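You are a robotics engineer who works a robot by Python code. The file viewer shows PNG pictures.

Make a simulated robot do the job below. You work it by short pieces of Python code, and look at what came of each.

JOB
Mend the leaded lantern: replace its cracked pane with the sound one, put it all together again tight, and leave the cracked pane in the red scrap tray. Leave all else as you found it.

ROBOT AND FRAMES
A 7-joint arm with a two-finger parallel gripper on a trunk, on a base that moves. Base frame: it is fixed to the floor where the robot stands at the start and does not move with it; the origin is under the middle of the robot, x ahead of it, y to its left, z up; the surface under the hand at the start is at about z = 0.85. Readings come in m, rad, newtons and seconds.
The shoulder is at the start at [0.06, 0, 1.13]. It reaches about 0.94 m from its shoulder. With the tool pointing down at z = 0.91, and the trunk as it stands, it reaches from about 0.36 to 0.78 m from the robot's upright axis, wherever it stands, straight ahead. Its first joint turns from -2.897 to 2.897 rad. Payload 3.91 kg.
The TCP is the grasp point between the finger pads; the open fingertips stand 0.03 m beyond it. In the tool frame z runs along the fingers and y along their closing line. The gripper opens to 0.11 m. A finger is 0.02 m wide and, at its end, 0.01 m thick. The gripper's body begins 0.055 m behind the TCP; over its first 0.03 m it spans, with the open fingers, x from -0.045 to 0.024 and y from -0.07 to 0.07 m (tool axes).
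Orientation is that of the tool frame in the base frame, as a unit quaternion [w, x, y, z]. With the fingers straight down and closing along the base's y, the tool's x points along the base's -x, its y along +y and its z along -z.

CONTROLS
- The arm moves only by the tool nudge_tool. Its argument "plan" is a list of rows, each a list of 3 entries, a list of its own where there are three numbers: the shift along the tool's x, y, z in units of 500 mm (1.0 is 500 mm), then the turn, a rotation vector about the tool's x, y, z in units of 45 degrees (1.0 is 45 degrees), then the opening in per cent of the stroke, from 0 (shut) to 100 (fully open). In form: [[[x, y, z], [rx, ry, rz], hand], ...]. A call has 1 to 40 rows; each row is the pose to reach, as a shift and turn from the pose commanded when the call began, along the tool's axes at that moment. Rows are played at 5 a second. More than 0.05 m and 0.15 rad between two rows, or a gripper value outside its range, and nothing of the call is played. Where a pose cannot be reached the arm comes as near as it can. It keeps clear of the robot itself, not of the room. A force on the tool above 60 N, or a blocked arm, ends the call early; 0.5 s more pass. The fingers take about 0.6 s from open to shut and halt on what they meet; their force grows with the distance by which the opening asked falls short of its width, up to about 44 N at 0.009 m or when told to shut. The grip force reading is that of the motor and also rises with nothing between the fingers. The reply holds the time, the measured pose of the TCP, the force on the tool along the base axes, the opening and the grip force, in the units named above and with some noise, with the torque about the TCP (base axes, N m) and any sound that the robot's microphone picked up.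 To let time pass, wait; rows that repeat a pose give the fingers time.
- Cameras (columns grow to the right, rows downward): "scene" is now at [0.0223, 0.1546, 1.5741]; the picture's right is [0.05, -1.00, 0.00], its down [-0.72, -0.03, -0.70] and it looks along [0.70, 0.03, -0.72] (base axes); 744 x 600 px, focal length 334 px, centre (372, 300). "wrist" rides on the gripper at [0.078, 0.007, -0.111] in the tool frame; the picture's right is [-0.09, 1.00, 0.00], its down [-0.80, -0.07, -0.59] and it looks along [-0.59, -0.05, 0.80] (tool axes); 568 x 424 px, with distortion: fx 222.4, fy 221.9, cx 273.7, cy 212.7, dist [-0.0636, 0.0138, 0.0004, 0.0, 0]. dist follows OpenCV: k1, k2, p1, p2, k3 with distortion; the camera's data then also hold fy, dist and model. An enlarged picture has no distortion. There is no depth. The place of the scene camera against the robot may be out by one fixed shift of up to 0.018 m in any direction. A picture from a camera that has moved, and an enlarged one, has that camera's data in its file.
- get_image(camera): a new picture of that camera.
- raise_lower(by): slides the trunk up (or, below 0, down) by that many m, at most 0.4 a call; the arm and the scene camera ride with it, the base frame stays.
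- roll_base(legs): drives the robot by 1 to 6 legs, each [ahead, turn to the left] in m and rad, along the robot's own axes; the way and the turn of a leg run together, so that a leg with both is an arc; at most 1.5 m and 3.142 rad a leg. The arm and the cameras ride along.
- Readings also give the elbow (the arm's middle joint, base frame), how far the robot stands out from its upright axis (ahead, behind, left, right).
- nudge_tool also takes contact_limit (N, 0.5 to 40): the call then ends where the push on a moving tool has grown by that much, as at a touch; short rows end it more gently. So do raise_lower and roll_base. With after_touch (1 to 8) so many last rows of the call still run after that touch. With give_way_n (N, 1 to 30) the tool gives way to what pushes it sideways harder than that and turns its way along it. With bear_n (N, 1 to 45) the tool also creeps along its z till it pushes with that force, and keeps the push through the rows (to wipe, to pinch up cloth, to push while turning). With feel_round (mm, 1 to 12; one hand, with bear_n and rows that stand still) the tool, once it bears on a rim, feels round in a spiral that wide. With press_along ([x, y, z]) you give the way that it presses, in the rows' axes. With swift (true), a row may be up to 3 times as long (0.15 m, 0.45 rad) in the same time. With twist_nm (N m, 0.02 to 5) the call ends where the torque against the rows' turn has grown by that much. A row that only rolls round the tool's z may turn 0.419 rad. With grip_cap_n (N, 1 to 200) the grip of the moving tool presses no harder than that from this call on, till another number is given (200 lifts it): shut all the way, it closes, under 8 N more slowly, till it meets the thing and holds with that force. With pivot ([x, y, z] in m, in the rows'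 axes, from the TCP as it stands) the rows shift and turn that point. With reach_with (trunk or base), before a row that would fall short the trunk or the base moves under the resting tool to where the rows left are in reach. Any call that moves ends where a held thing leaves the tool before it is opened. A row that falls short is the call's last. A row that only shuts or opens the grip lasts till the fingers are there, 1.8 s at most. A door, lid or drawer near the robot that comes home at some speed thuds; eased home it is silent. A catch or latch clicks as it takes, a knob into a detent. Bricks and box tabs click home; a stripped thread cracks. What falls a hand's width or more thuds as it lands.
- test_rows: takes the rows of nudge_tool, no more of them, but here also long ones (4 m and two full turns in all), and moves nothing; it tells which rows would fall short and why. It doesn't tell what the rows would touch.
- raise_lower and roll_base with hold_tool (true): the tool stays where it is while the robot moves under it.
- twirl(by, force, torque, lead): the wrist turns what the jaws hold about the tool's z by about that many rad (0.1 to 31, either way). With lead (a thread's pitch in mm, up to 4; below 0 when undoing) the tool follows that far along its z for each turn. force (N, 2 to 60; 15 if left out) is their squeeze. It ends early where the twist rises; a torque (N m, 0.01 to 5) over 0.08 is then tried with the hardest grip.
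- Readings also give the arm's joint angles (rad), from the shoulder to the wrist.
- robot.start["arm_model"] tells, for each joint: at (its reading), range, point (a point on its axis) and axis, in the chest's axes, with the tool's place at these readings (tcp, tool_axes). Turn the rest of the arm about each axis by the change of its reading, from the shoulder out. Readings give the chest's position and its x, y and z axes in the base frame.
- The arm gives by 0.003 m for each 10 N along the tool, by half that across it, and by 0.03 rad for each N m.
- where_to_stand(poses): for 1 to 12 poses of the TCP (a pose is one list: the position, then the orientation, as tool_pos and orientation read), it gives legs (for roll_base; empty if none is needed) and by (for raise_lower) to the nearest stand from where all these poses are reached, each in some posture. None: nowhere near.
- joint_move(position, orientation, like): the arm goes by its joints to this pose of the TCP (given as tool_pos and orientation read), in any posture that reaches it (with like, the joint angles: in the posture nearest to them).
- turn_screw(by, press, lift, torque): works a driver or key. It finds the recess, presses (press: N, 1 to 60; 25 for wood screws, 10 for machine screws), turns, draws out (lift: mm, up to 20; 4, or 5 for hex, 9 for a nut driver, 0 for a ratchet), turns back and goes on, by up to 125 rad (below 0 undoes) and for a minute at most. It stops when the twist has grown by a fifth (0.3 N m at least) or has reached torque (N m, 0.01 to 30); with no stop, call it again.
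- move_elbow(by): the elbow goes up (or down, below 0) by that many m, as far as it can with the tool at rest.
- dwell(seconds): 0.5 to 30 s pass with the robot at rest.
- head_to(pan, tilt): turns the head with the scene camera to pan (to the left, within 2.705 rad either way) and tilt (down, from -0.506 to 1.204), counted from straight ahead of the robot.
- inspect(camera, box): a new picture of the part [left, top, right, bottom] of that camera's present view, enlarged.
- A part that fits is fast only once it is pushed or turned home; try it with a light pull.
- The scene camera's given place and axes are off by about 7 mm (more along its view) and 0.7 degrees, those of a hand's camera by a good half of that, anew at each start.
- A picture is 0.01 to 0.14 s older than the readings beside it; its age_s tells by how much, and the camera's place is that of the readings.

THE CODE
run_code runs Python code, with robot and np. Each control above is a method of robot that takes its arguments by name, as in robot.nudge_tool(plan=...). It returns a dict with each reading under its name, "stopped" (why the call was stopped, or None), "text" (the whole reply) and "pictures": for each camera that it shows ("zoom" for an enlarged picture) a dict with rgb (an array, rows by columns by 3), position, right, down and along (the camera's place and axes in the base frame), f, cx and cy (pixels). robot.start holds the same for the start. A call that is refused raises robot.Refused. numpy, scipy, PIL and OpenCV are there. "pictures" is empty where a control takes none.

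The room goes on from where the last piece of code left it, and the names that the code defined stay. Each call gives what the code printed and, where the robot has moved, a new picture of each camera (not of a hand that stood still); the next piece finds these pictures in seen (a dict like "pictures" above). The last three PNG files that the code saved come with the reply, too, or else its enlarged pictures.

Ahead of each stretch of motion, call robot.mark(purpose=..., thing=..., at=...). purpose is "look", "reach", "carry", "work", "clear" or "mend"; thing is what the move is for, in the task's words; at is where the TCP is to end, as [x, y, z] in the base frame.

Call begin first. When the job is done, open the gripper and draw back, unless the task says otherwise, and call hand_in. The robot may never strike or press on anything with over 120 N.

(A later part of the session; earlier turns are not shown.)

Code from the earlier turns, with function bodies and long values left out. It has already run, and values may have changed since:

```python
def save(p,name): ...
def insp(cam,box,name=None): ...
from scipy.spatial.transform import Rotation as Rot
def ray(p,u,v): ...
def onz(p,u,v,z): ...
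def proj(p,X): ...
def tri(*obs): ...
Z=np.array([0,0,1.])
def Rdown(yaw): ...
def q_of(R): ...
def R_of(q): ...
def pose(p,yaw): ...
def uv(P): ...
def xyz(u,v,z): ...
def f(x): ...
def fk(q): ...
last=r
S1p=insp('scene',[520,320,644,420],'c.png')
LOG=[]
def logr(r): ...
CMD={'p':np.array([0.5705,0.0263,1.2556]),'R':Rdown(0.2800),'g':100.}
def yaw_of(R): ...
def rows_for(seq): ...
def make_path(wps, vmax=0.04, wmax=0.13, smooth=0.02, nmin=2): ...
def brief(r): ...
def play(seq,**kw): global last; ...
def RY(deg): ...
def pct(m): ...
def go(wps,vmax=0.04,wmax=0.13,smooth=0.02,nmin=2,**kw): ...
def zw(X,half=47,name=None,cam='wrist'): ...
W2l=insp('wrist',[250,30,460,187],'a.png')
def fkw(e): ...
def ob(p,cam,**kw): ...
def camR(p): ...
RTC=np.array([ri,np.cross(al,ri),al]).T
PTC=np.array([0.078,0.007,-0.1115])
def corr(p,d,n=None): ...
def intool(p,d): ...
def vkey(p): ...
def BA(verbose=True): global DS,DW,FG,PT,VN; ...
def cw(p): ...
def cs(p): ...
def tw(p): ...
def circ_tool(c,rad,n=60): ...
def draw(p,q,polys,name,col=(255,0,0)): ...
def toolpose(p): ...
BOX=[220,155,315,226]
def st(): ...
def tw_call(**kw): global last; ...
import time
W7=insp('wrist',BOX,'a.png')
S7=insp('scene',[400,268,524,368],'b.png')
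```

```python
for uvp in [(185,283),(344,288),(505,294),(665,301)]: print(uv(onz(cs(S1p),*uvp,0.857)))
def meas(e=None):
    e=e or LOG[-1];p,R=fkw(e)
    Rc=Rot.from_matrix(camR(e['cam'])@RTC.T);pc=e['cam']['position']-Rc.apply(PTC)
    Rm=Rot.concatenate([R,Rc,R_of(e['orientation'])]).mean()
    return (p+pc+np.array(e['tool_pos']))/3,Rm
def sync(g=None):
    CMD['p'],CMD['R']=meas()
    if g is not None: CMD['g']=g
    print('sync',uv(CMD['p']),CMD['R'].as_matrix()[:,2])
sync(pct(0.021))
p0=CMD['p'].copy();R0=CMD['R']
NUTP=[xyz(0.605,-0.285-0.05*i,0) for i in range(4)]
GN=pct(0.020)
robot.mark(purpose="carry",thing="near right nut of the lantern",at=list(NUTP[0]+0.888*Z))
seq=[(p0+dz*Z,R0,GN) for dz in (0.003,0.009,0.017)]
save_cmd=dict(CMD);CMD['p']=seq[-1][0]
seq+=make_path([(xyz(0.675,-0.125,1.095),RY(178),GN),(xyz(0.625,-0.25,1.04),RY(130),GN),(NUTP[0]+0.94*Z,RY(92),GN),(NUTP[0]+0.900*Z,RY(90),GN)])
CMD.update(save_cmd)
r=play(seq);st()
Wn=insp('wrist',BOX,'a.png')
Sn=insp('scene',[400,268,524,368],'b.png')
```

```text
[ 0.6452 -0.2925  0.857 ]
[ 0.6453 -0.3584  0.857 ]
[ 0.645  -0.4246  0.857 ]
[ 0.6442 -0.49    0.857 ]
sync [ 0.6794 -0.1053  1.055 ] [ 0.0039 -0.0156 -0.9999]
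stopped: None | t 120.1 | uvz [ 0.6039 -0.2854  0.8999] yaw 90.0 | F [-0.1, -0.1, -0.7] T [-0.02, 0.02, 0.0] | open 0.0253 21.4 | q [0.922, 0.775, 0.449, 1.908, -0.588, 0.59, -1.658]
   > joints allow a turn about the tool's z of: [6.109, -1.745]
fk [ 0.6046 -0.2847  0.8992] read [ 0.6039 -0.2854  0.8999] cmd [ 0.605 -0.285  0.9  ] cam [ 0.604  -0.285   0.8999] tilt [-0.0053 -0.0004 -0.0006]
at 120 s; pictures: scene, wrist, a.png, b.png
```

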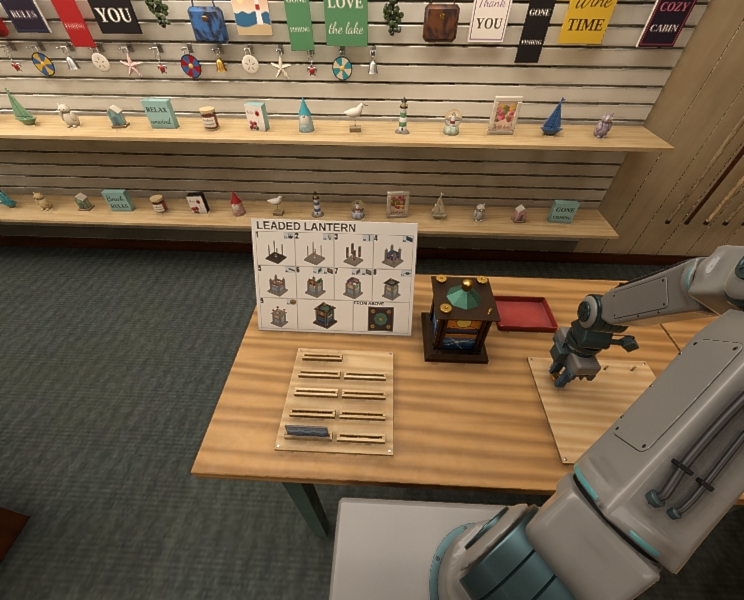

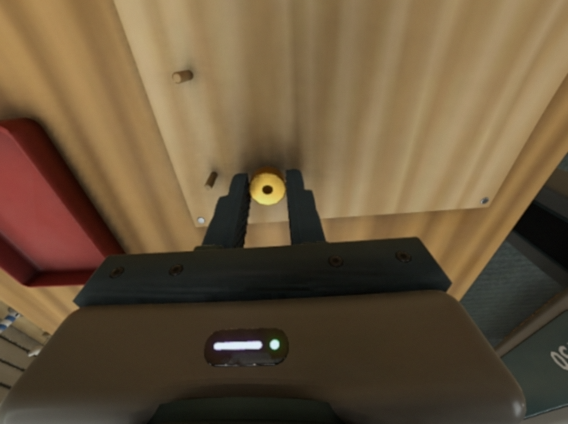

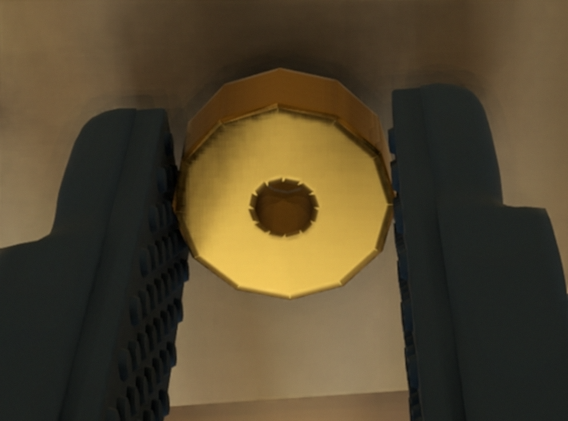

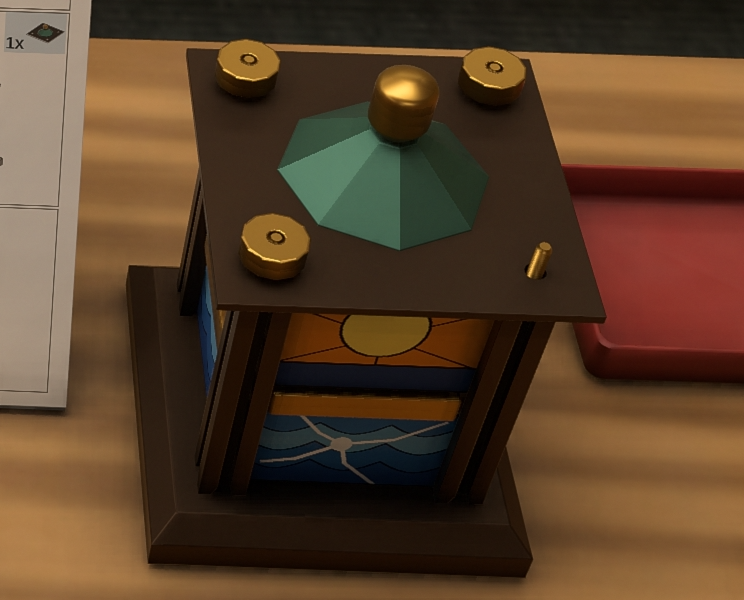

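```python
seq=[(NUTP[0]+z*Z,RY(90),GN) for z in (0.896,0.893,0.891,0.889,0.8875,0.886,0.8845,0.883)]
r=play(seq,contact_limit=3);st()
Wn2=insp('wrist',BOX,'a.png')
Sn=zw(NUTP[0]+0.87*Z,62,'b.png','scene')
```

```text
stopped: stopped in row 5: the force on the tool changed by as much as was asked; the commanded pose now lies on the row's line, as far along as the tool got | t 121.5 | uvz [ 0.6062 -0.2859  0.8923] yaw 89.8 | F [0.5, 0.2, 0.8] T [0.02, -0.02, 0.03] | open 0.0253 21.2 | q [0.922, 0.796, 0.445, 1.897, -0.588, 0.586, -1.662]
   > joints allow a turn about the tool's z of: [6.109, -1.745]
   > stopped in row 5: the force on the tool changed by as much as was asked; the commanded pose now lies on the row's line, as far along as the tool got
fk [ 0.6052 -0.2859  0.8913] read [ 0.6062 -0.2859  0.8923] cmd [ 0.6062 -0.2859  0.8923] cam [ 0.6052 -0.2864  0.8935] tilt [-0.0001  0.0009  0.0007]
at 121 s; pictures: scene, wrist, a.png, b.png
```

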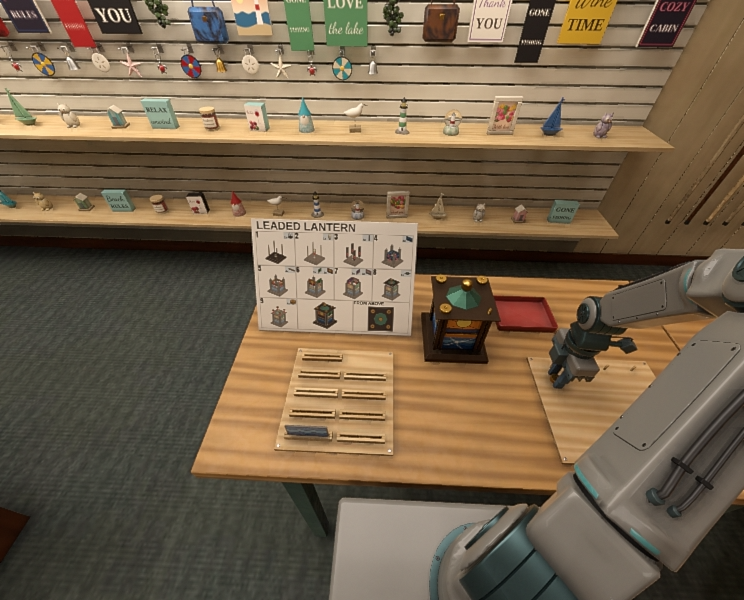

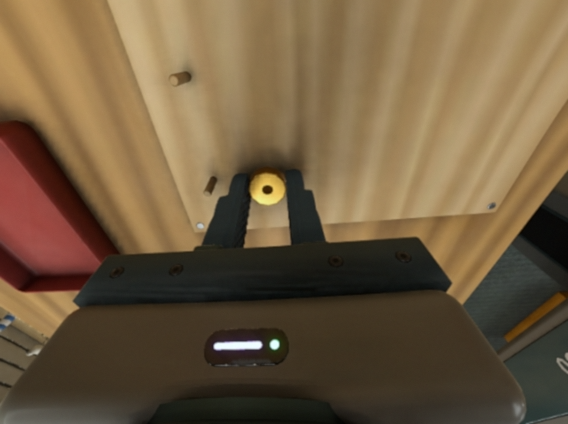

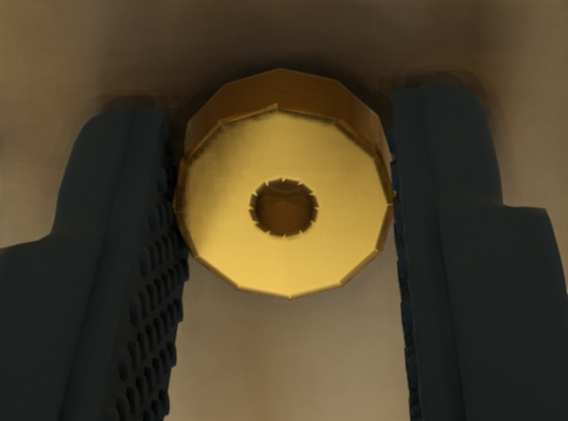

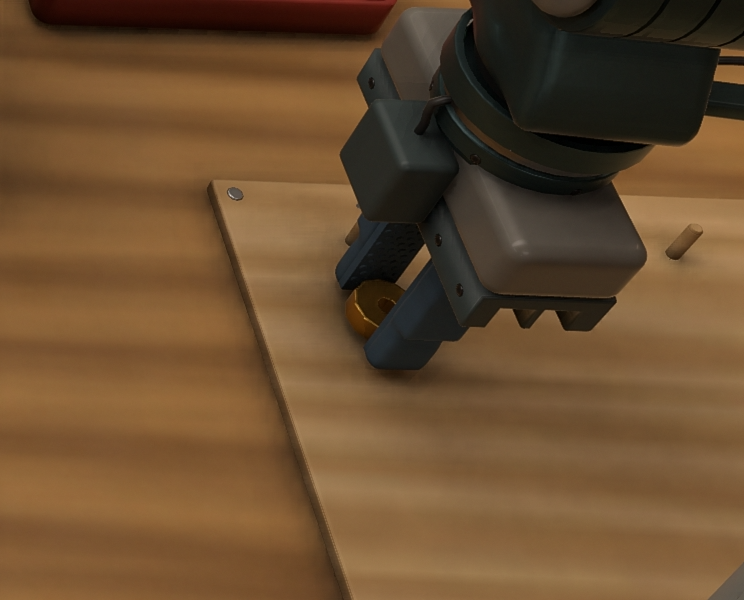

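```python
def chain(*parts):
    # parts: lists of (p,R,g) rows, or ('path',wps,kwargs)
    sv=dict(CMD);seq=[]
    for part in parts:
        if isinstance(part,tuple): s_=make_path(part[1],**(part[2] if len(part)>2 else {}))
        else: s_=part
        seq+=s_;CMD['p'],CMD['R'],CMD['g']=np.array(s_[-1][0]),s_[-1][1],s_[-1][2]
    CMD.update(sv);return seq
NUTZ=[0.8922]
CMD['p']=NUTP[0]+0.8922*Z;CMD['R']=RY(90)
G40=pct(0.04)
robot.mark(purpose="clear",thing="near right nut of the lantern",at=list(NUTP[0]+0.905*Z))
p=CMD['p'].copy()
r=play([(p,RY(90),G40),(p+0.004*Z,RY(90),G40),(p+0.014*Z,RY(90),G40)])
Wq=insp('wrist',[215,135,320,213],'a.png')
tgt=xyz(0.6808,-0.0062,1.0452)
robot.mark(purpose="reach",thing="near left nut of the lantern",at=list(tgt))
r=play(chain(('path',[(NUTP[0]+0.96*Z,RY(75),G40),(xyz(0.63,-0.22,1.07),RY(25),G40),(xyz(0.66,-0.09,1.10),RY(-40),G40),(tgt+0.045*Z,RY(-85),G40),(tgt+0.02*Z,RY(-90),G40),(tgt,RY(-90),G40)],dict(smooth=0.012))));st()
Wn=insp('wrist',BOX)
draw(Wn,tw(Wn),[circ_tool([0,0,0.0187],0.0125),np.array([[0,0,0.0187]])],'c.png')
Sn=zw(NUTP[0]+0.87*Z,62,'b.png','scene')
```

```text
stopped: None | t 122.5 | uvz [ 0.6052 -0.2846  0.9049] yaw 90.0 | F [0.6, -0.2, 0.6] T [-0.03, 0.02, -0.02] | open 0.0402 0.1 | q [0.932, 0.768, 0.464, 1.902, -0.572, 0.609, -1.672]
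   > joints allow a turn about the tool's z of: [6.109, -1.745]
stopped: None | t 128.3 | uvz [ 0.6802 -0.0069  1.0458] yaw -89.9 | F [-0.4, -0.5, 0.1] T [0.0, 0.0, 0.02] | open 0.0402 0.1 | q [0.017, 0.443, 0.065, 1.862, -0.042, 0.834, 1.634]
   > joints allow a turn about the tool's z of: [2.269, -5.411]
fk [ 0.6818 -0.0052  1.0457] read [ 0.6802 -0.0069  1.0458] cmd [ 0.6808 -0.0062  1.0452] cam [ 0.6815 -0.0068  1.0465] tilt [-0.0018 -0.0044  0.0041]
at 128 s; pictures: scene, wrist, a.png, c.png, b.png
```

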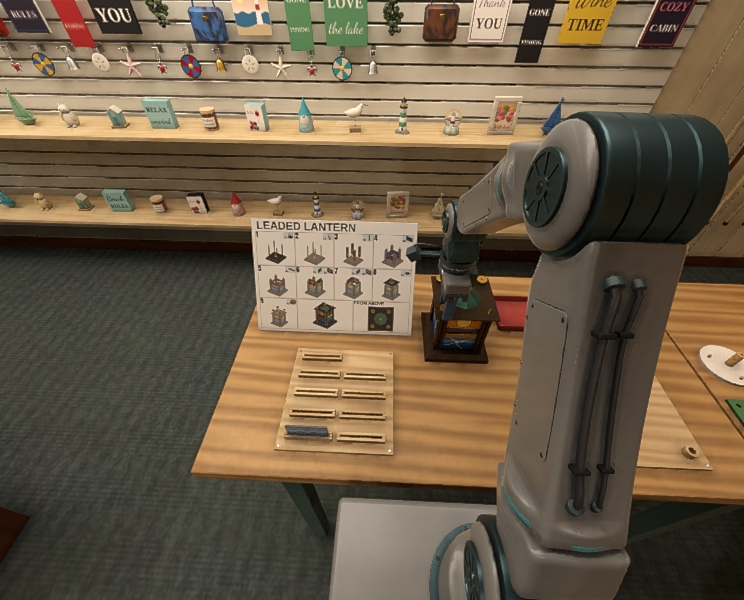

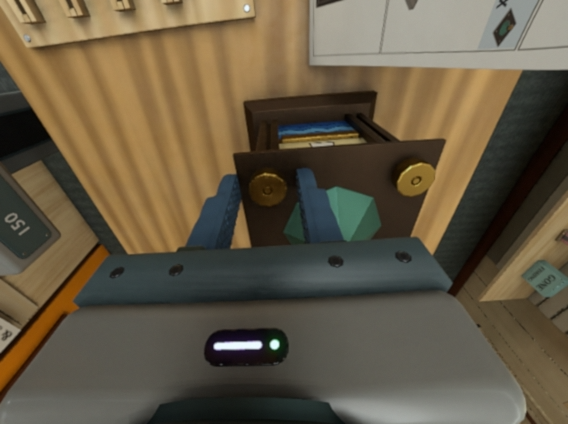

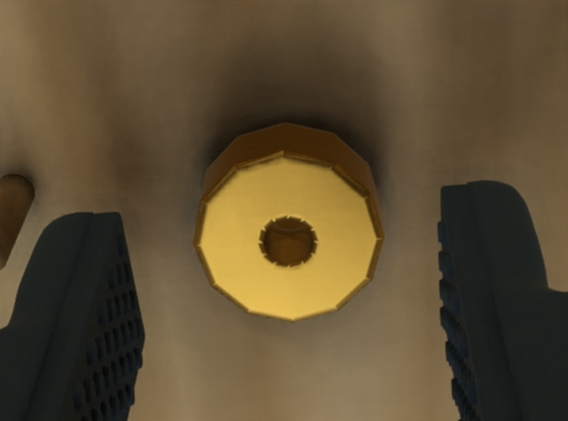

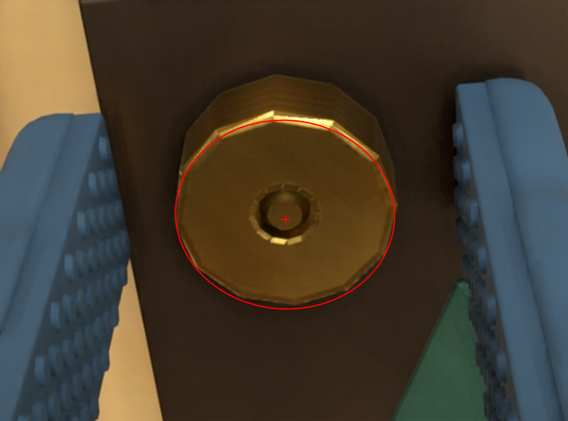

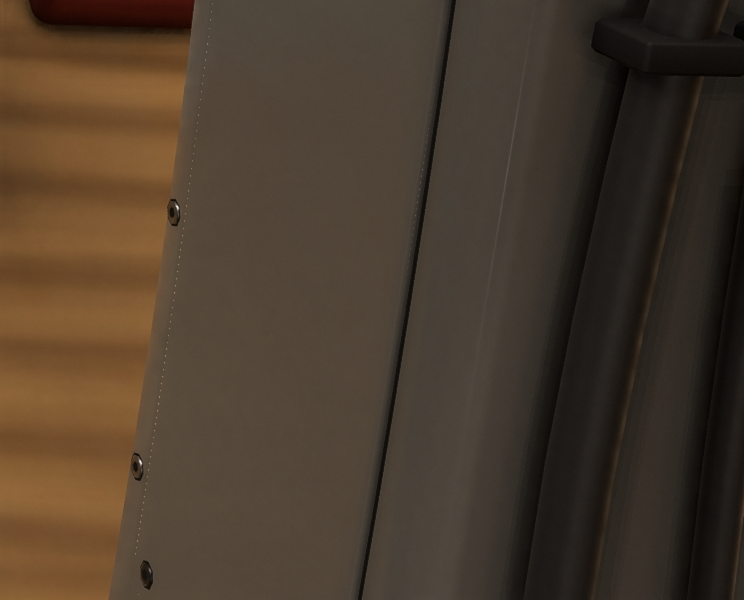

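```python
def undo():
    tot=0
    for i in range(3):
        r=tw_call(by=-31,force=15,torque=0.6,lead=-1.0);tot+=r['fingers rolled']
        if r['stopped']: break
    print('total',tot);return r
robot.mark(purpose="work",thing="near left nut of the lantern",at=list(xyz(0.681,-0.006,1.055)))
r=undo()
Wn=insp('wrist',BOX,'a.png')
Sn=insp('scene',[400,268,524,368],'b.png')
```

```text
stopped: None | t 189.1 | uvz [ 0.6806 -0.0062  1.0468] yaw -158.9 | F [0.0, -0.6, 0.3] T [0.04, -0.03, 0.0] | open 0.0396 0.1 | q [0.675, 0.634, 0.96, 1.869, -0.642, 0.97, -2.937]
   > mean force: [-0.11, -0.1, -0.17]
   > fingers rolled: -17.628
   > strokes: 6
fk [ 0.6808 -0.0042  1.0466] tilt [ 0.0125 -0.0049 -0.9999]
stopped: it has come off its thread and is still held | t 242.7 | uvz [ 0.68   -0.0057  1.0535] yaw -158.1 | F [0.7, 0.5, -0.7] T [0.03, -0.02, -0.02] | open 0.0234 12.2 | q [0.719, 0.651, 1.028, 1.868, -0.677, 0.998, -2.925]
   > fingers rolled: -12.566
   > strokes: 5
   > stopped: it has come off its thread and is still held
fk [ 0.6805 -0.004   1.0539] tilt [ 0.0186 -0.0006 -0.9998]
total -30.194000000000003
at 243 s; pictures: scene, wrist, a.png, b.png
```

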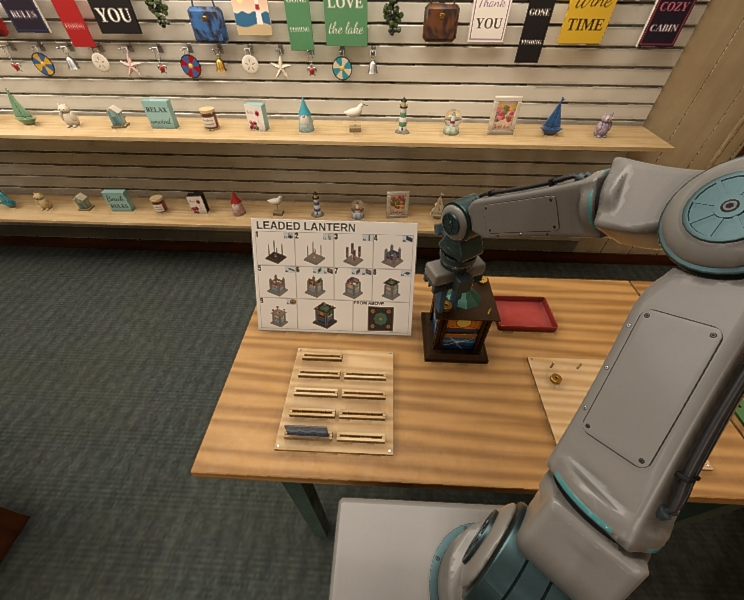

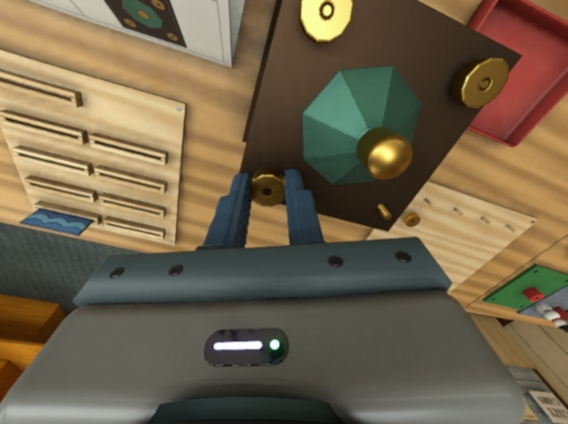

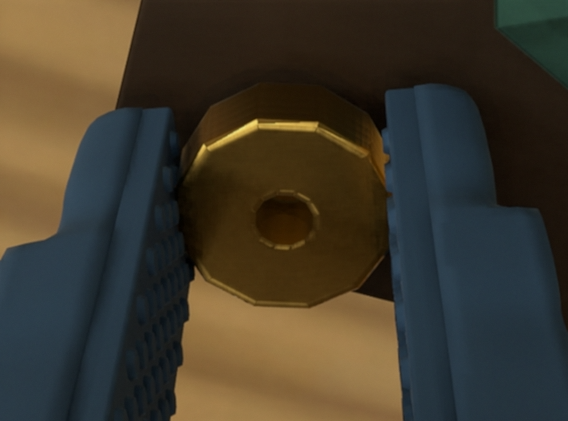

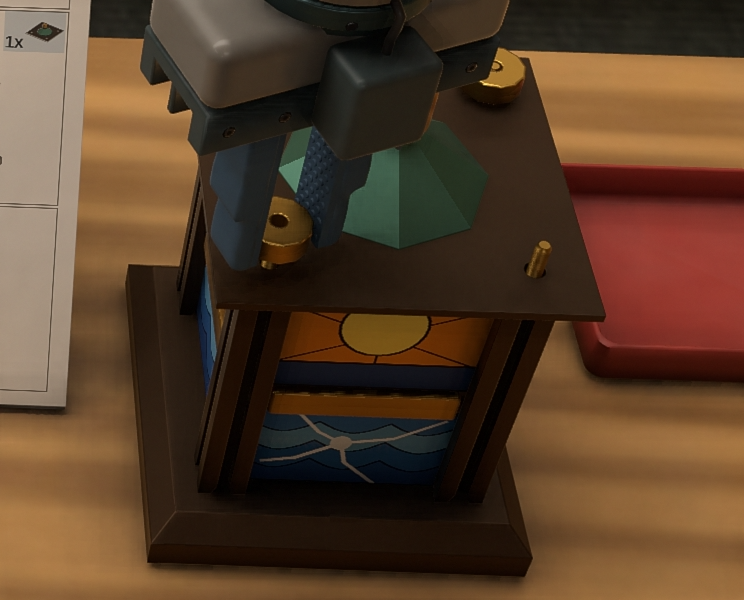

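```python
def carry_nut(i,name,via):
    sync(GN);p0=CMD['p'].copy();R0=CMD['R']
    robot.mark(purpose="carry",thing=name,at=list(NUTP[i]+0.892*Z))
    seq=chain([(p0+dz*Z,R0,GN) for dz in (0.003,0.009,0.018)],('path',[(p_,RY(y),GN) for p_,y in via]+[(NUTP[i]+0.945*Z,RY(92),GN),(NUTP[i]+0.899*Z,RY(90),GN)]))
    r=play(seq);st()
    if r['stopped']: return r
    r=play([(NUTP[i]+z*Z,RY(90),GN) for z in (0.896,0.8935,0.8915,0.890,0.8885,0.887,0.8855)],contact_limit=3);st()
    zc=meas()[0][2];NUTZ.append(zc);CMD['p']=NUTP[i]+zc*Z;CMD['R']=RY(90)
    return r
r=carry_nut(1,"near left nut of the lantern",[(xyz(0.670,-0.02,1.10),192),(xyz(0.645,-0.16,1.095),160),(xyz(0.615,-0.29,1.03),120)])
Wn=insp('wrist',BOX,'a.png')
```

```text
sync [ 0.6804 -0.0049  1.0543] [ 0.0189 -0.0005 -0.9998]
stopped: None | t 247.3 | uvz [ 0.6041 -0.3355  0.8983] yaw 90.0 | F [-0.5, 0.1, -0.7] T [-0.01, -0.02, 0.0] | open 0.0233 16.8 | q [0.977, 0.819, 0.433, 1.799, -0.548, 0.642, -1.789]
   > joints allow a turn about the tool's z of: [6.109, -1.571]
fk [ 0.6052 -0.3348  0.8981] read [ 0.6041 -0.3355  0.8983] cmd [ 0.605 -0.335  0.899] cam [ 0.604  -0.3354  0.8984] tilt [-0.0068 -0.0011 -0.0021]
stopped: stopped in row 5: the force on the tool changed by as much as was asked; the commanded pose now lies on the row's line, as far along as the tool got | t 248.8 | uvz [ 0.6056 -0.3354  0.892 ] yaw 90.0 | F [0.8, 0.2, 0.3] T [0.03, -0.03, -0.01] | open 0.0233 16.9 | q [0.97, 0.834, 0.424, 1.794, -0.555, 0.632, -1.785]
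   > joints allow a turn about the tool's z of: [6.109, -1.571]
   > stopped in row 5: the force on the tool changed by as much as was asked; the commanded pose now lies on the row's line, as far along as the tool got
fk [ 0.6056 -0.3354  0.8908] read [ 0.6056 -0.3354  0.892 ] cmd [ 0.6056 -0.3354  0.892 ] cam [ 0.605  -0.3366  0.8918] tilt [ 0.0009  0.0011 -0.0002]
at 249 s; pictures: scene, wrist, a.png
```

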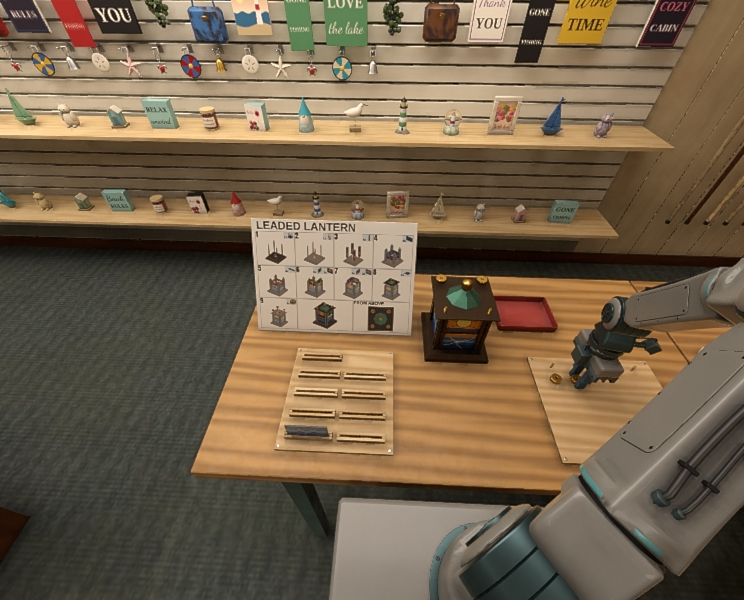

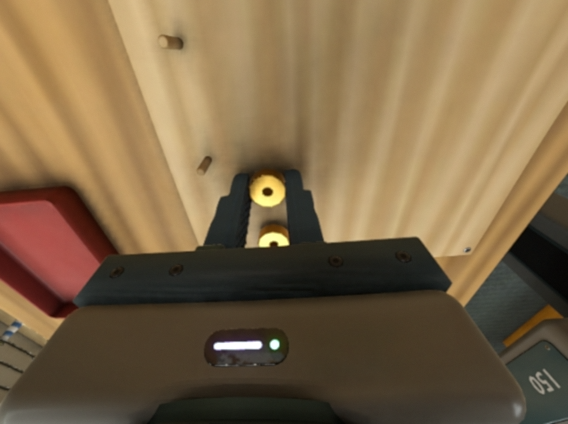

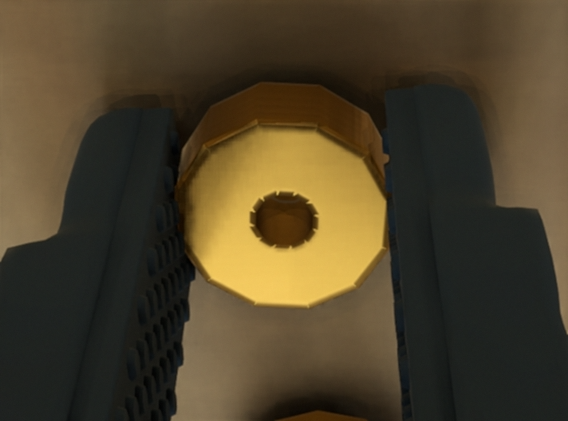

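```python
def release_nut(name):
    p=CMD['p'].copy();R=CMD['R']
    robot.mark(purpose="clear",thing=name,at=list(p+0.012*Z))
    return play([(p,R,G40),(p+0.004*Z,R,G40)])
def reach_nut(i,name,tgt,via):
    robot.mark(purpose="reach",thing=name,at=list(tgt))
    r=play(chain(('path',[(NUTP[i]+0.925*Z,RY(90),G40),(NUTP[i]+0.97*Z,RY(75),G40)]+[(p_,RY(y),G40) for p_,y in via]+[(tgt+0.045*Z,RY(-85),G40),(tgt+0.02*Z,RY(-90),G40),(tgt,RY(-90),G40)],dict(smooth=0.012))));st()
    Wn=insp('wrist',BOX)
    draw(Wn,tw(Wn),[circ_tool([0,0,0.0187],0.0125),np.array([[0,0,0.0187]])],'c.png')
    return Wn
release_nut("near left nut of the lantern")
Wn=reach_nut(1,"far right nut of the lantern",xyz(0.7805,-0.1066,1.0449),[(xyz(0.68,-0.25,1.07),20),(xyz(0.76,-0.15,1.10),-45)])
```

```text
stopped: None | t 249.9 | uvz [ 0.605  -0.3362  0.8961] yaw 90.0 | F [-0.9, 0.0, 0.3] T [0.01, -0.05, 0.0] | open 0.0404 0.1 | q [0.974, 0.824, 0.429, 1.796, -0.55, 0.639, -1.789]
   > joints allow a turn about the tool's z of: [6.109, -1.571]
stopped: None | t 255.7 | uvz [ 0.7797 -0.1076  1.0444] yaw -90.0 | F [0.0, -0.6, 0.0] T [-0.01, 0.01, -0.01] | open 0.0404 0.1 | q [0.077, 0.688, -0.103, 1.431, 0.073, 1.028, 1.374]
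   > joints allow a turn about the tool's z of: [2.269, -5.061]
fk [ 0.7805 -0.1075  1.0438] read [ 0.7797 -0.1076  1.0444] cmd [ 0.7805 -0.1066  1.0449] cam [ 0.7796 -0.106   1.0456] tilt [-0.0029  0.0015 -0.0003]
at 256 s; pictures: scene, wrist, c.png
```

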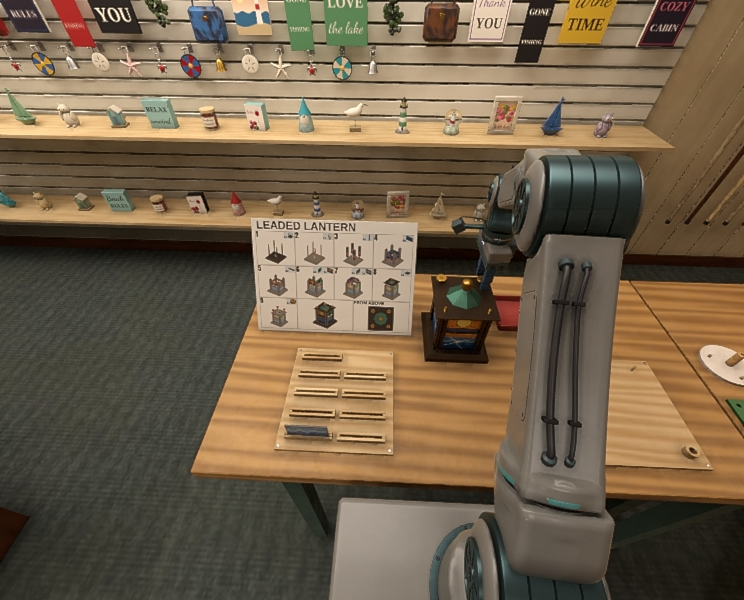

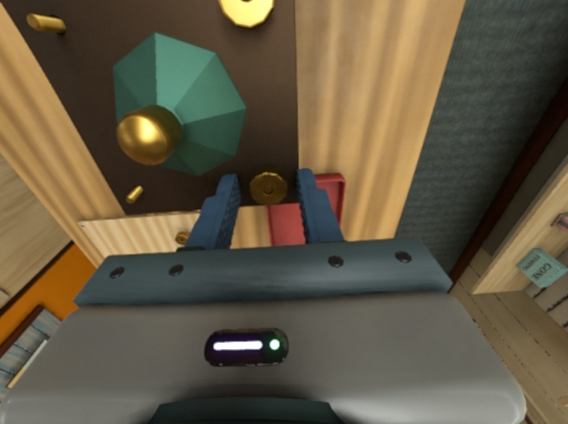

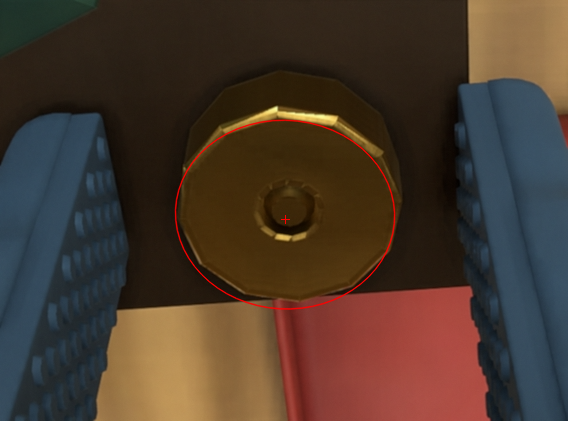

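```python
def nut_off(p,u,v,z=0.0187):
    X=onz(tw(p),u,v,z);return X[:2]
o=nut_off(Wn,289,210);print(o)
ob(Wn,'w',FR=(289,210))
tgt=CMD['p']+CMD['R'].apply([o[0]*0.85,o[1]*0.85,0])
r=play([(tgt,RY(-90),pct(0.033))]);st()
robot.mark(purpose="work",thing="far right nut of the lantern",at=list(xyz(0.781,-0.106,1.055)))
r=undo()
Wn=insp('wrist',BOX,'a.png')
Sn=insp('scene',[400,268,524,368],'b.png')
```

```text
[0.0011 0.0006]
stopped: None | t 256.4 | uvz [ 0.78   -0.1071  1.0448] yaw -90.0 | F [0.1, -0.1, -0.6] T [0.01, -0.02, 0.0] | open 0.0332 0.1 | q [0.077, 0.688, -0.103, 1.429, 0.073, 1.03, 1.374]
   > joints allow a turn about the tool's z of: [2.094, -5.061]
fk [ 0.7807 -0.1075  1.0445] read [ 0.78   -0.1071  1.0448] cmd [ 0.781  -0.1057  1.0449] cam [ 0.7798 -0.1057  1.046 ] tilt [-0.0028  0.0014 -0.0002]
stopped: None | t 317.4 | uvz [ 0.7789 -0.1067  1.0474] yaw -178.7 | F [0.4, -0.4, -0.6] T [0.02, 0.02, 0.0] | open 0.0392 0.0 | q [0.595, 0.798, 0.745, 1.436, -0.574, 1.127, -2.92]
   > mean force: [-0.2, -0.15, 0.17]
   > fingers rolled: -17.279
   > strokes: 6
fk [ 0.7798 -0.1066  1.0478] tilt [ 0.0047 -0.0046 -1.    ]
stopped: it has come off its thread and is still held | t 358.4 | uvz [ 0.782  -0.1051  1.0537] yaw -178.4 | F [-0.1, 0.5, -0.6] T [-0.03, -0.01, 0.01] | open 0.0249 13.0 | q [0.574, 0.784, 0.712, 1.422, -0.539, 1.131, -2.95]
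   > fingers rolled: -9.425
   > strokes: 4
   > stopped: it has come off its thread and is still held
fk [ 0.7816 -0.1062  1.0533] tilt [ 0.0039 -0.0025 -1.    ]
total -26.704
at 358 s; pictures: scene, wrist, a.png, b.png
```

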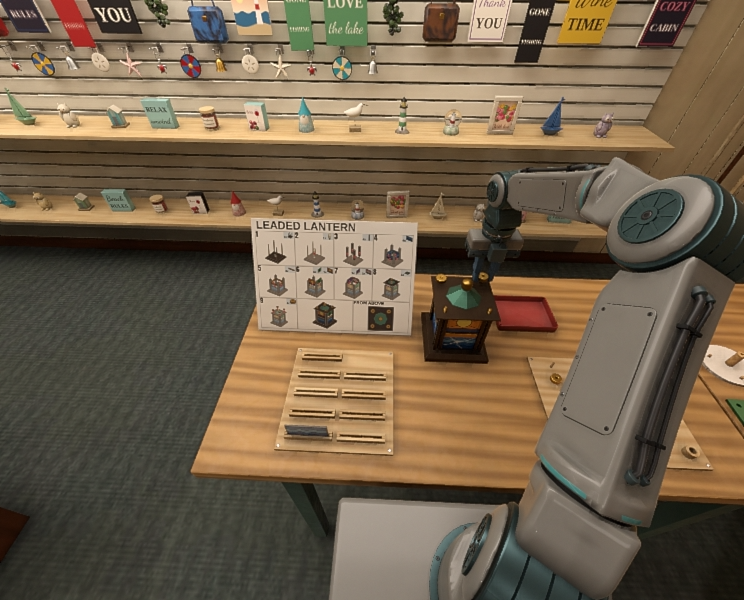

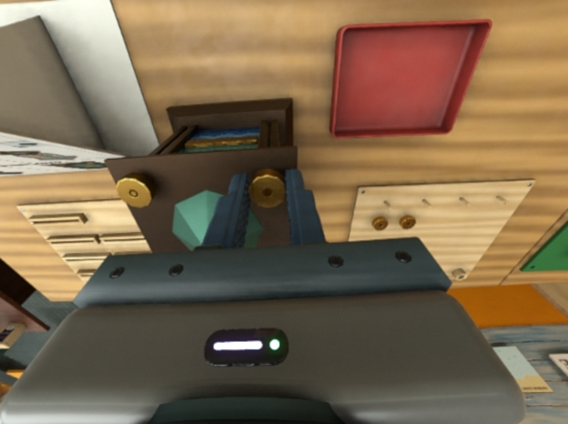

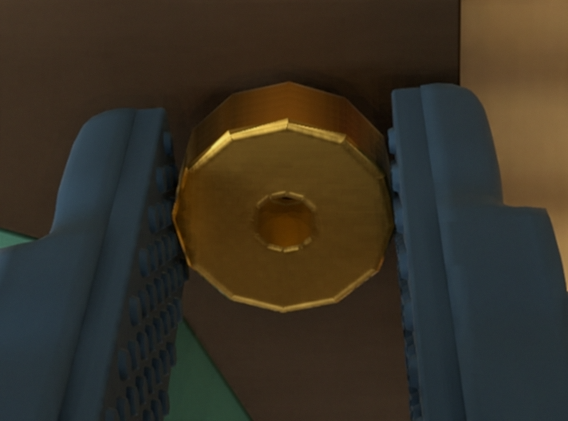

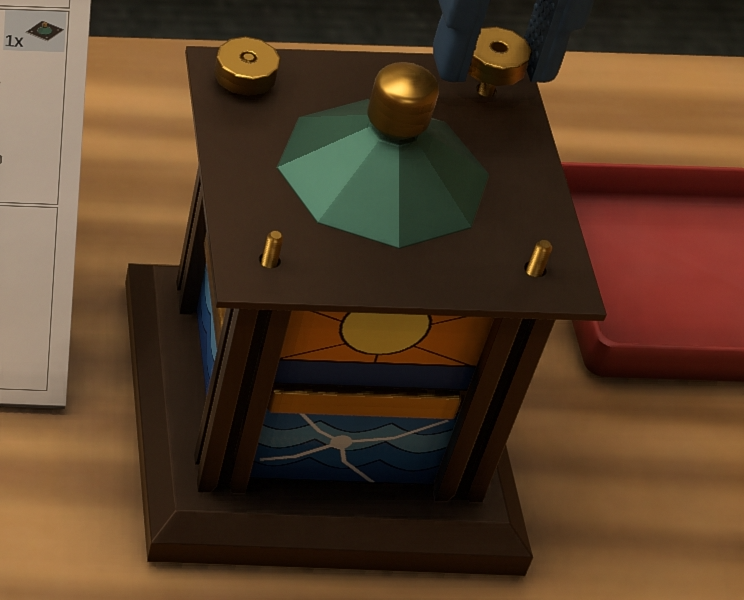

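```python
Wtray=insp('wrist',[320,5,500,140],'a.png')
r=carry_nut(2,"far right nut of the lantern",[(xyz(0.772,-0.13,1.095),175),(xyz(0.70,-0.26,1.06),140),(xyz(0.62,-0.37,1.0),105)])
Wn3=insp('wrist',BOX,'b.png')
if r['stopped'] and 'force on the tool changed' in r['stopped'] and abs(NUTZ[-1]-0.892)<0.003:
    release_nut("far right nut of the lantern")
    Wn=reach_nut(2,"far left nut of the lantern",xyz(0.7812,-0.0062,1.0452),[(xyz(0.68,-0.27,1.08),25),(xyz(0.765,-0.13,1.125),-30),(xyz(0.781,-0.03,1.118),-70)])
```

```text
sync [ 0.7817 -0.1056  1.0539] [ 0.0045 -0.0043 -1.    ]
stopped: None | t 362.4 | uvz [ 0.603  -0.3857  0.8985] yaw 90.1 | F [0.4, -0.1, -0.5] T [-0.02, 0.0, 0.0] | open 0.0246 21.1 | q [0.918, 0.838, 0.26, 1.674, -0.309, 0.674, -2.072]
   > joints allow a turn about the tool's z of: [6.109, -1.396]
fk [ 0.6021 -0.3863  0.8985] read [ 0.603  -0.3857  0.8985] cmd [ 0.605 -0.385  0.899] cam [ 0.6034 -0.3854  0.9   ] tilt [0.0029 0.0029 0.0019]
stopped: stopped in row 5: the force on the tool changed by as much as was asked; the commanded pose now lies on the row's line, as far along as the tool got | t 363.9 | uvz [ 0.6048 -0.3855  0.892 ] yaw 90.2 | F [0.3, 1.2, 0.8] T [-0.02, 0.0, 0.0] | open 0.0246 20.9 | q [0.913, 0.855, 0.257, 1.667, -0.314, 0.66, -2.068]
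   > joints allow a turn about the tool's z of: [6.109, -1.396]
   > stopped in row 5: the force on the tool changed by as much as was asked; the commanded pose now lies on the row's line, as far along as the tool got
fk [ 0.6047 -0.3865  0.8907] read [ 0.6048 -0.3855  0.892 ] cmd [ 0.6048 -0.3855  0.892 ] cam [ 0.6041 -0.3853  0.8907] tilt [-0.001   0.001  -0.0001]
stopped: None | t 364.9 | uvz [ 0.6042 -0.386   0.8945] yaw 90.2 | F [-0.7, -0.5, -0.2] T [-0.02, -0.01, 0.05] | open 0.04 0.1 | q [0.915, 0.848, 0.26, 1.669, -0.312, 0.667, -2.07]
   > joints allow a turn about the tool's z of: [6.109, -1.396]
stopped: None | t 370.9 | uvz [ 0.7808 -0.0066  1.0434] yaw -90.2 | F [-0.4, 0.9, -0.1] T [-0.01, 0.03, 0.01] | open 0.04 0.0 | q [-0.218, 0.691, -0.293, 1.456, 0.215, 1.028, 1.447]
   > joints allow a turn about the tool's z of: [2.094, -5.236]
fk [ 0.7811 -0.0067  1.0434] read [ 0.7808 -0.0066  1.0434] cmd [ 0.7812 -0.0062  1.0452] cam [ 0.7819 -0.0058  1.0452] tilt [-0.0018  0.0013 -0.0018]
at 371 s; pictures: scene, wrist, a.png, b.png, c.png
```

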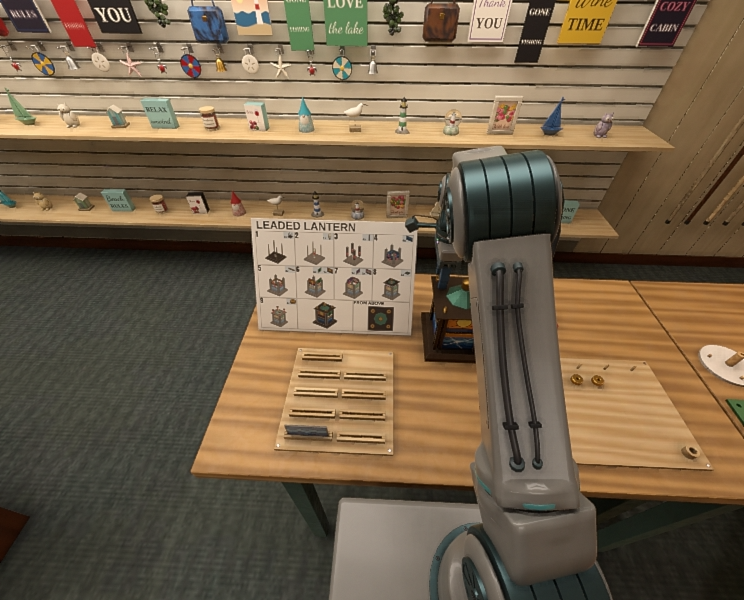

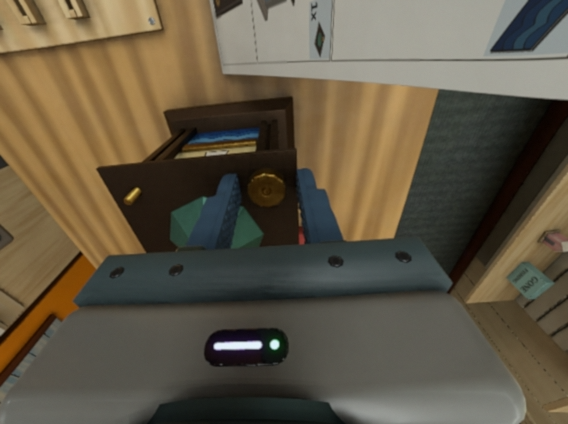

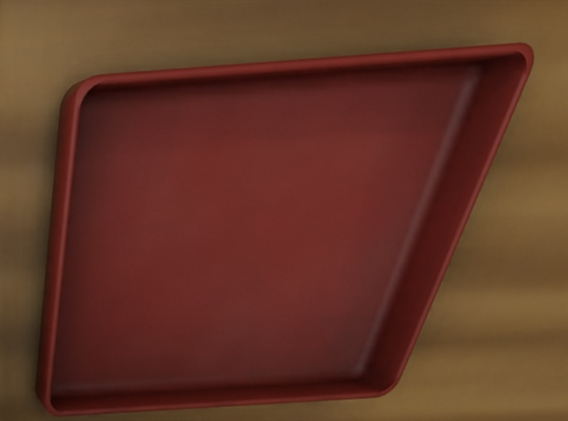

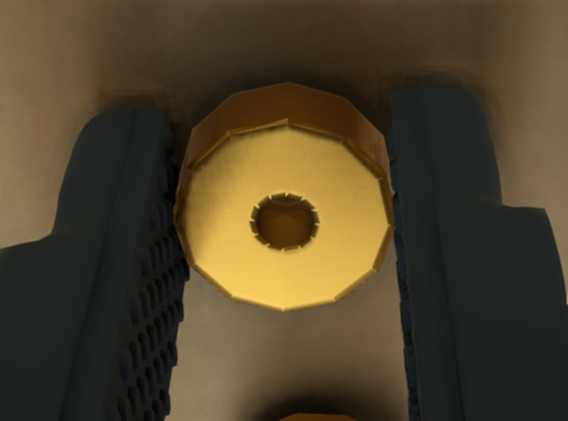

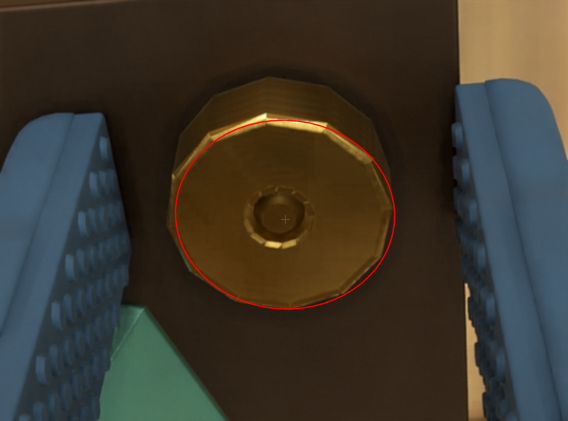

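```python
ob(Wn,'w',FL=(279,216))
robot.mark(purpose="work",thing="far left nut of the lantern",at=list(xyz(0.781,-0.006,1.055)))
r=undo()
Wn=insp('wrist',BOX,'a.png')
Sn=insp('scene',[400,268,524,368],'b.png')
```

```text
stopped: None | t 432.3 | uvz [ 0.7806 -0.0061  1.0473] yaw -168.9 | F [0.0, -0.4, -0.4] T [0.03, -0.02, 0.01] | open 0.0392 0.0 | q [0.429, 0.794, 0.749, 1.45, -0.571, 1.129, -2.918]
   > mean force: [-0.01, -0.16, 0.1]
   > fingers rolled: -17.453
   > strokes: 6
fk [ 0.781  -0.0056  1.0466] tilt [-0.0046 -0.0059 -1.    ]
stopped: it has come off its thread and is still held | t 473.6 | uvz [ 0.7797 -0.0064  1.0525] yaw -168.4 | F [0.5, 0.7, -0.3] T [0.0, 0.04, -0.01] | open 0.0249 12.6 | q [0.419, 0.782, 0.737, 1.442, -0.56, 1.145, -2.934]
   > fingers rolled: -9.425
   > strokes: 4
   > stopped: it has come off its thread and is still held
fk [ 0.7804 -0.0061  1.053 ] tilt [-0.0062 -0.0157 -0.9999]
total -26.878
at 474 s; pictures: scene, wrist, a.png, b.png
```

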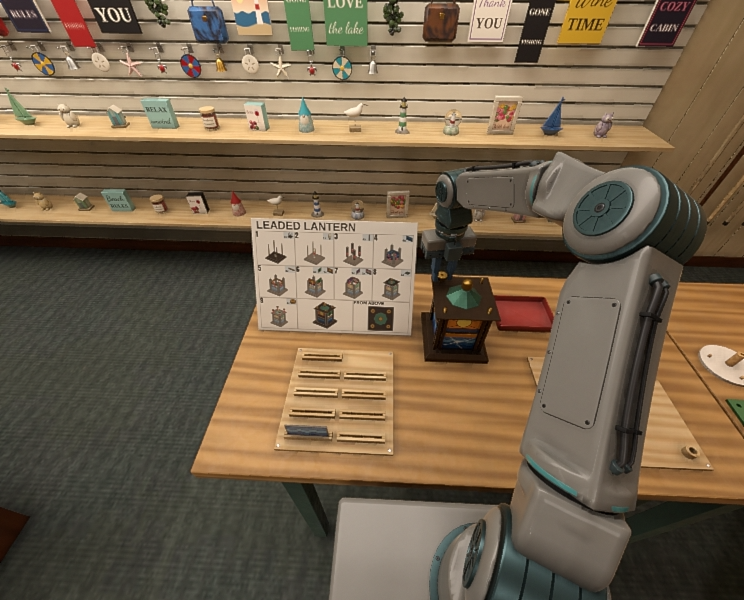

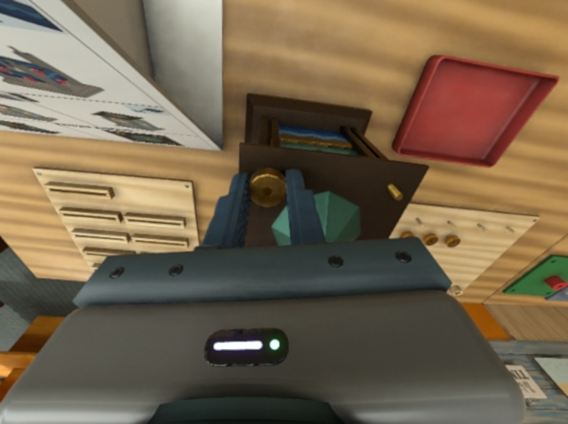

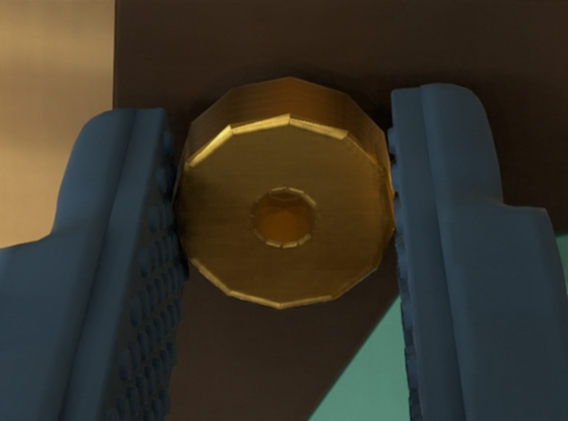

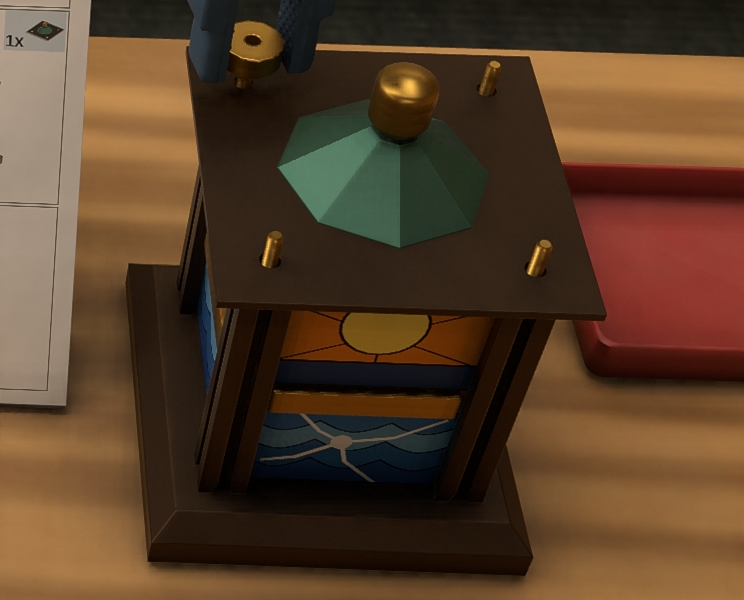

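```python
r=carry_nut(3,"far left nut of the lantern",[(xyz(0.780,-0.015,1.115),188),(xyz(0.765,-0.15,1.115),165),(xyz(0.68,-0.33,1.05),130),(xyz(0.615,-0.42,0.99),103)])
Wn4=insp('wrist',BOX,'b.png')
BA(False)
LC=(PT['NR']+PT['NL']+PT['FR']+PT['FL'])/4;print('centre',uv(LC),[uv(PT[k]) for k in('NR','NL','FR','FL')])
Sk=insp('scene',[400,268,524,368])
def circ(c,rad,n=60): return circ_tool(c,rad,n)
c=LC.copy()
polys=[]
for z,rad in ((1.012,0.04),(1.04,0.012),(1.06,0.012)):
    c[2]=z;polys.append(circ(c,rad))
draw(Sk,cs(Sk),polys,'a.png')
draw(W2l,cw(W2l),polys,'c.png')
```

```text
sync [ 0.7807 -0.0061  1.0532] [-0.0061 -0.0158 -0.9999]
stopped: None | t 478.2 | uvz [ 0.6035 -0.4343  0.8979] yaw 90.3 | F [0.7, -0.1, -0.4] T [0.02, 0.0, 0.02] | open 0.0248 21.2 | q [0.96, 0.902, 0.25, 1.529, -0.288, 0.747, -2.164]
   > joints allow a turn about the tool's z of: [6.109, -1.396]
fk [ 0.6033 -0.4355  0.8979] read [ 0.6035 -0.4343  0.8979] cmd [ 0.605 -0.435  0.899] cam [ 0.6031 -0.4342  0.8988] tilt [ 0.0013 -0.0003  0.0017]
stopped: stopped in row 6: the force on the tool changed by as much as was asked; the commanded pose now lies on the row's line, as far along as the tool got | t 479.9 | uvz [ 0.6034 -0.4353  0.8912] yaw 90.3 | F [0.1, -0.7, 0.9] T [-0.01, -0.03, 0.0] | open 0.0248 21.2 | q [0.958, 0.92, 0.246, 1.524, -0.291, 0.737, -2.164]
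   > joints allow a turn about the tool's z of: [6.109, -1.222]
   > stopped in row 6: the force on the tool changed by as much as was asked; the commanded pose now lies on the row's line, as far along as the tool got
fk [ 0.6029 -0.4358  0.8886] read [ 0.6034 -0.4353  0.8912] cmd [ 0.6034 -0.4353  0.8912] cam [ 0.6028 -0.4348  0.8916] tilt [ 0.0014  0.0007 -0.0024]
centre [ 0.7308 -0.0556  1.0263] [array([ 0.6805, -0.105 ,  1.0266]), array([ 0.681 , -0.0055,  1.0265]), array([ 0.7807, -0.1059,  1.0262]), array([ 0.7811, -0.006 ,  1.0261])]
at 480 s; pictures: scene, wrist, b.png, a.png, c.png
```

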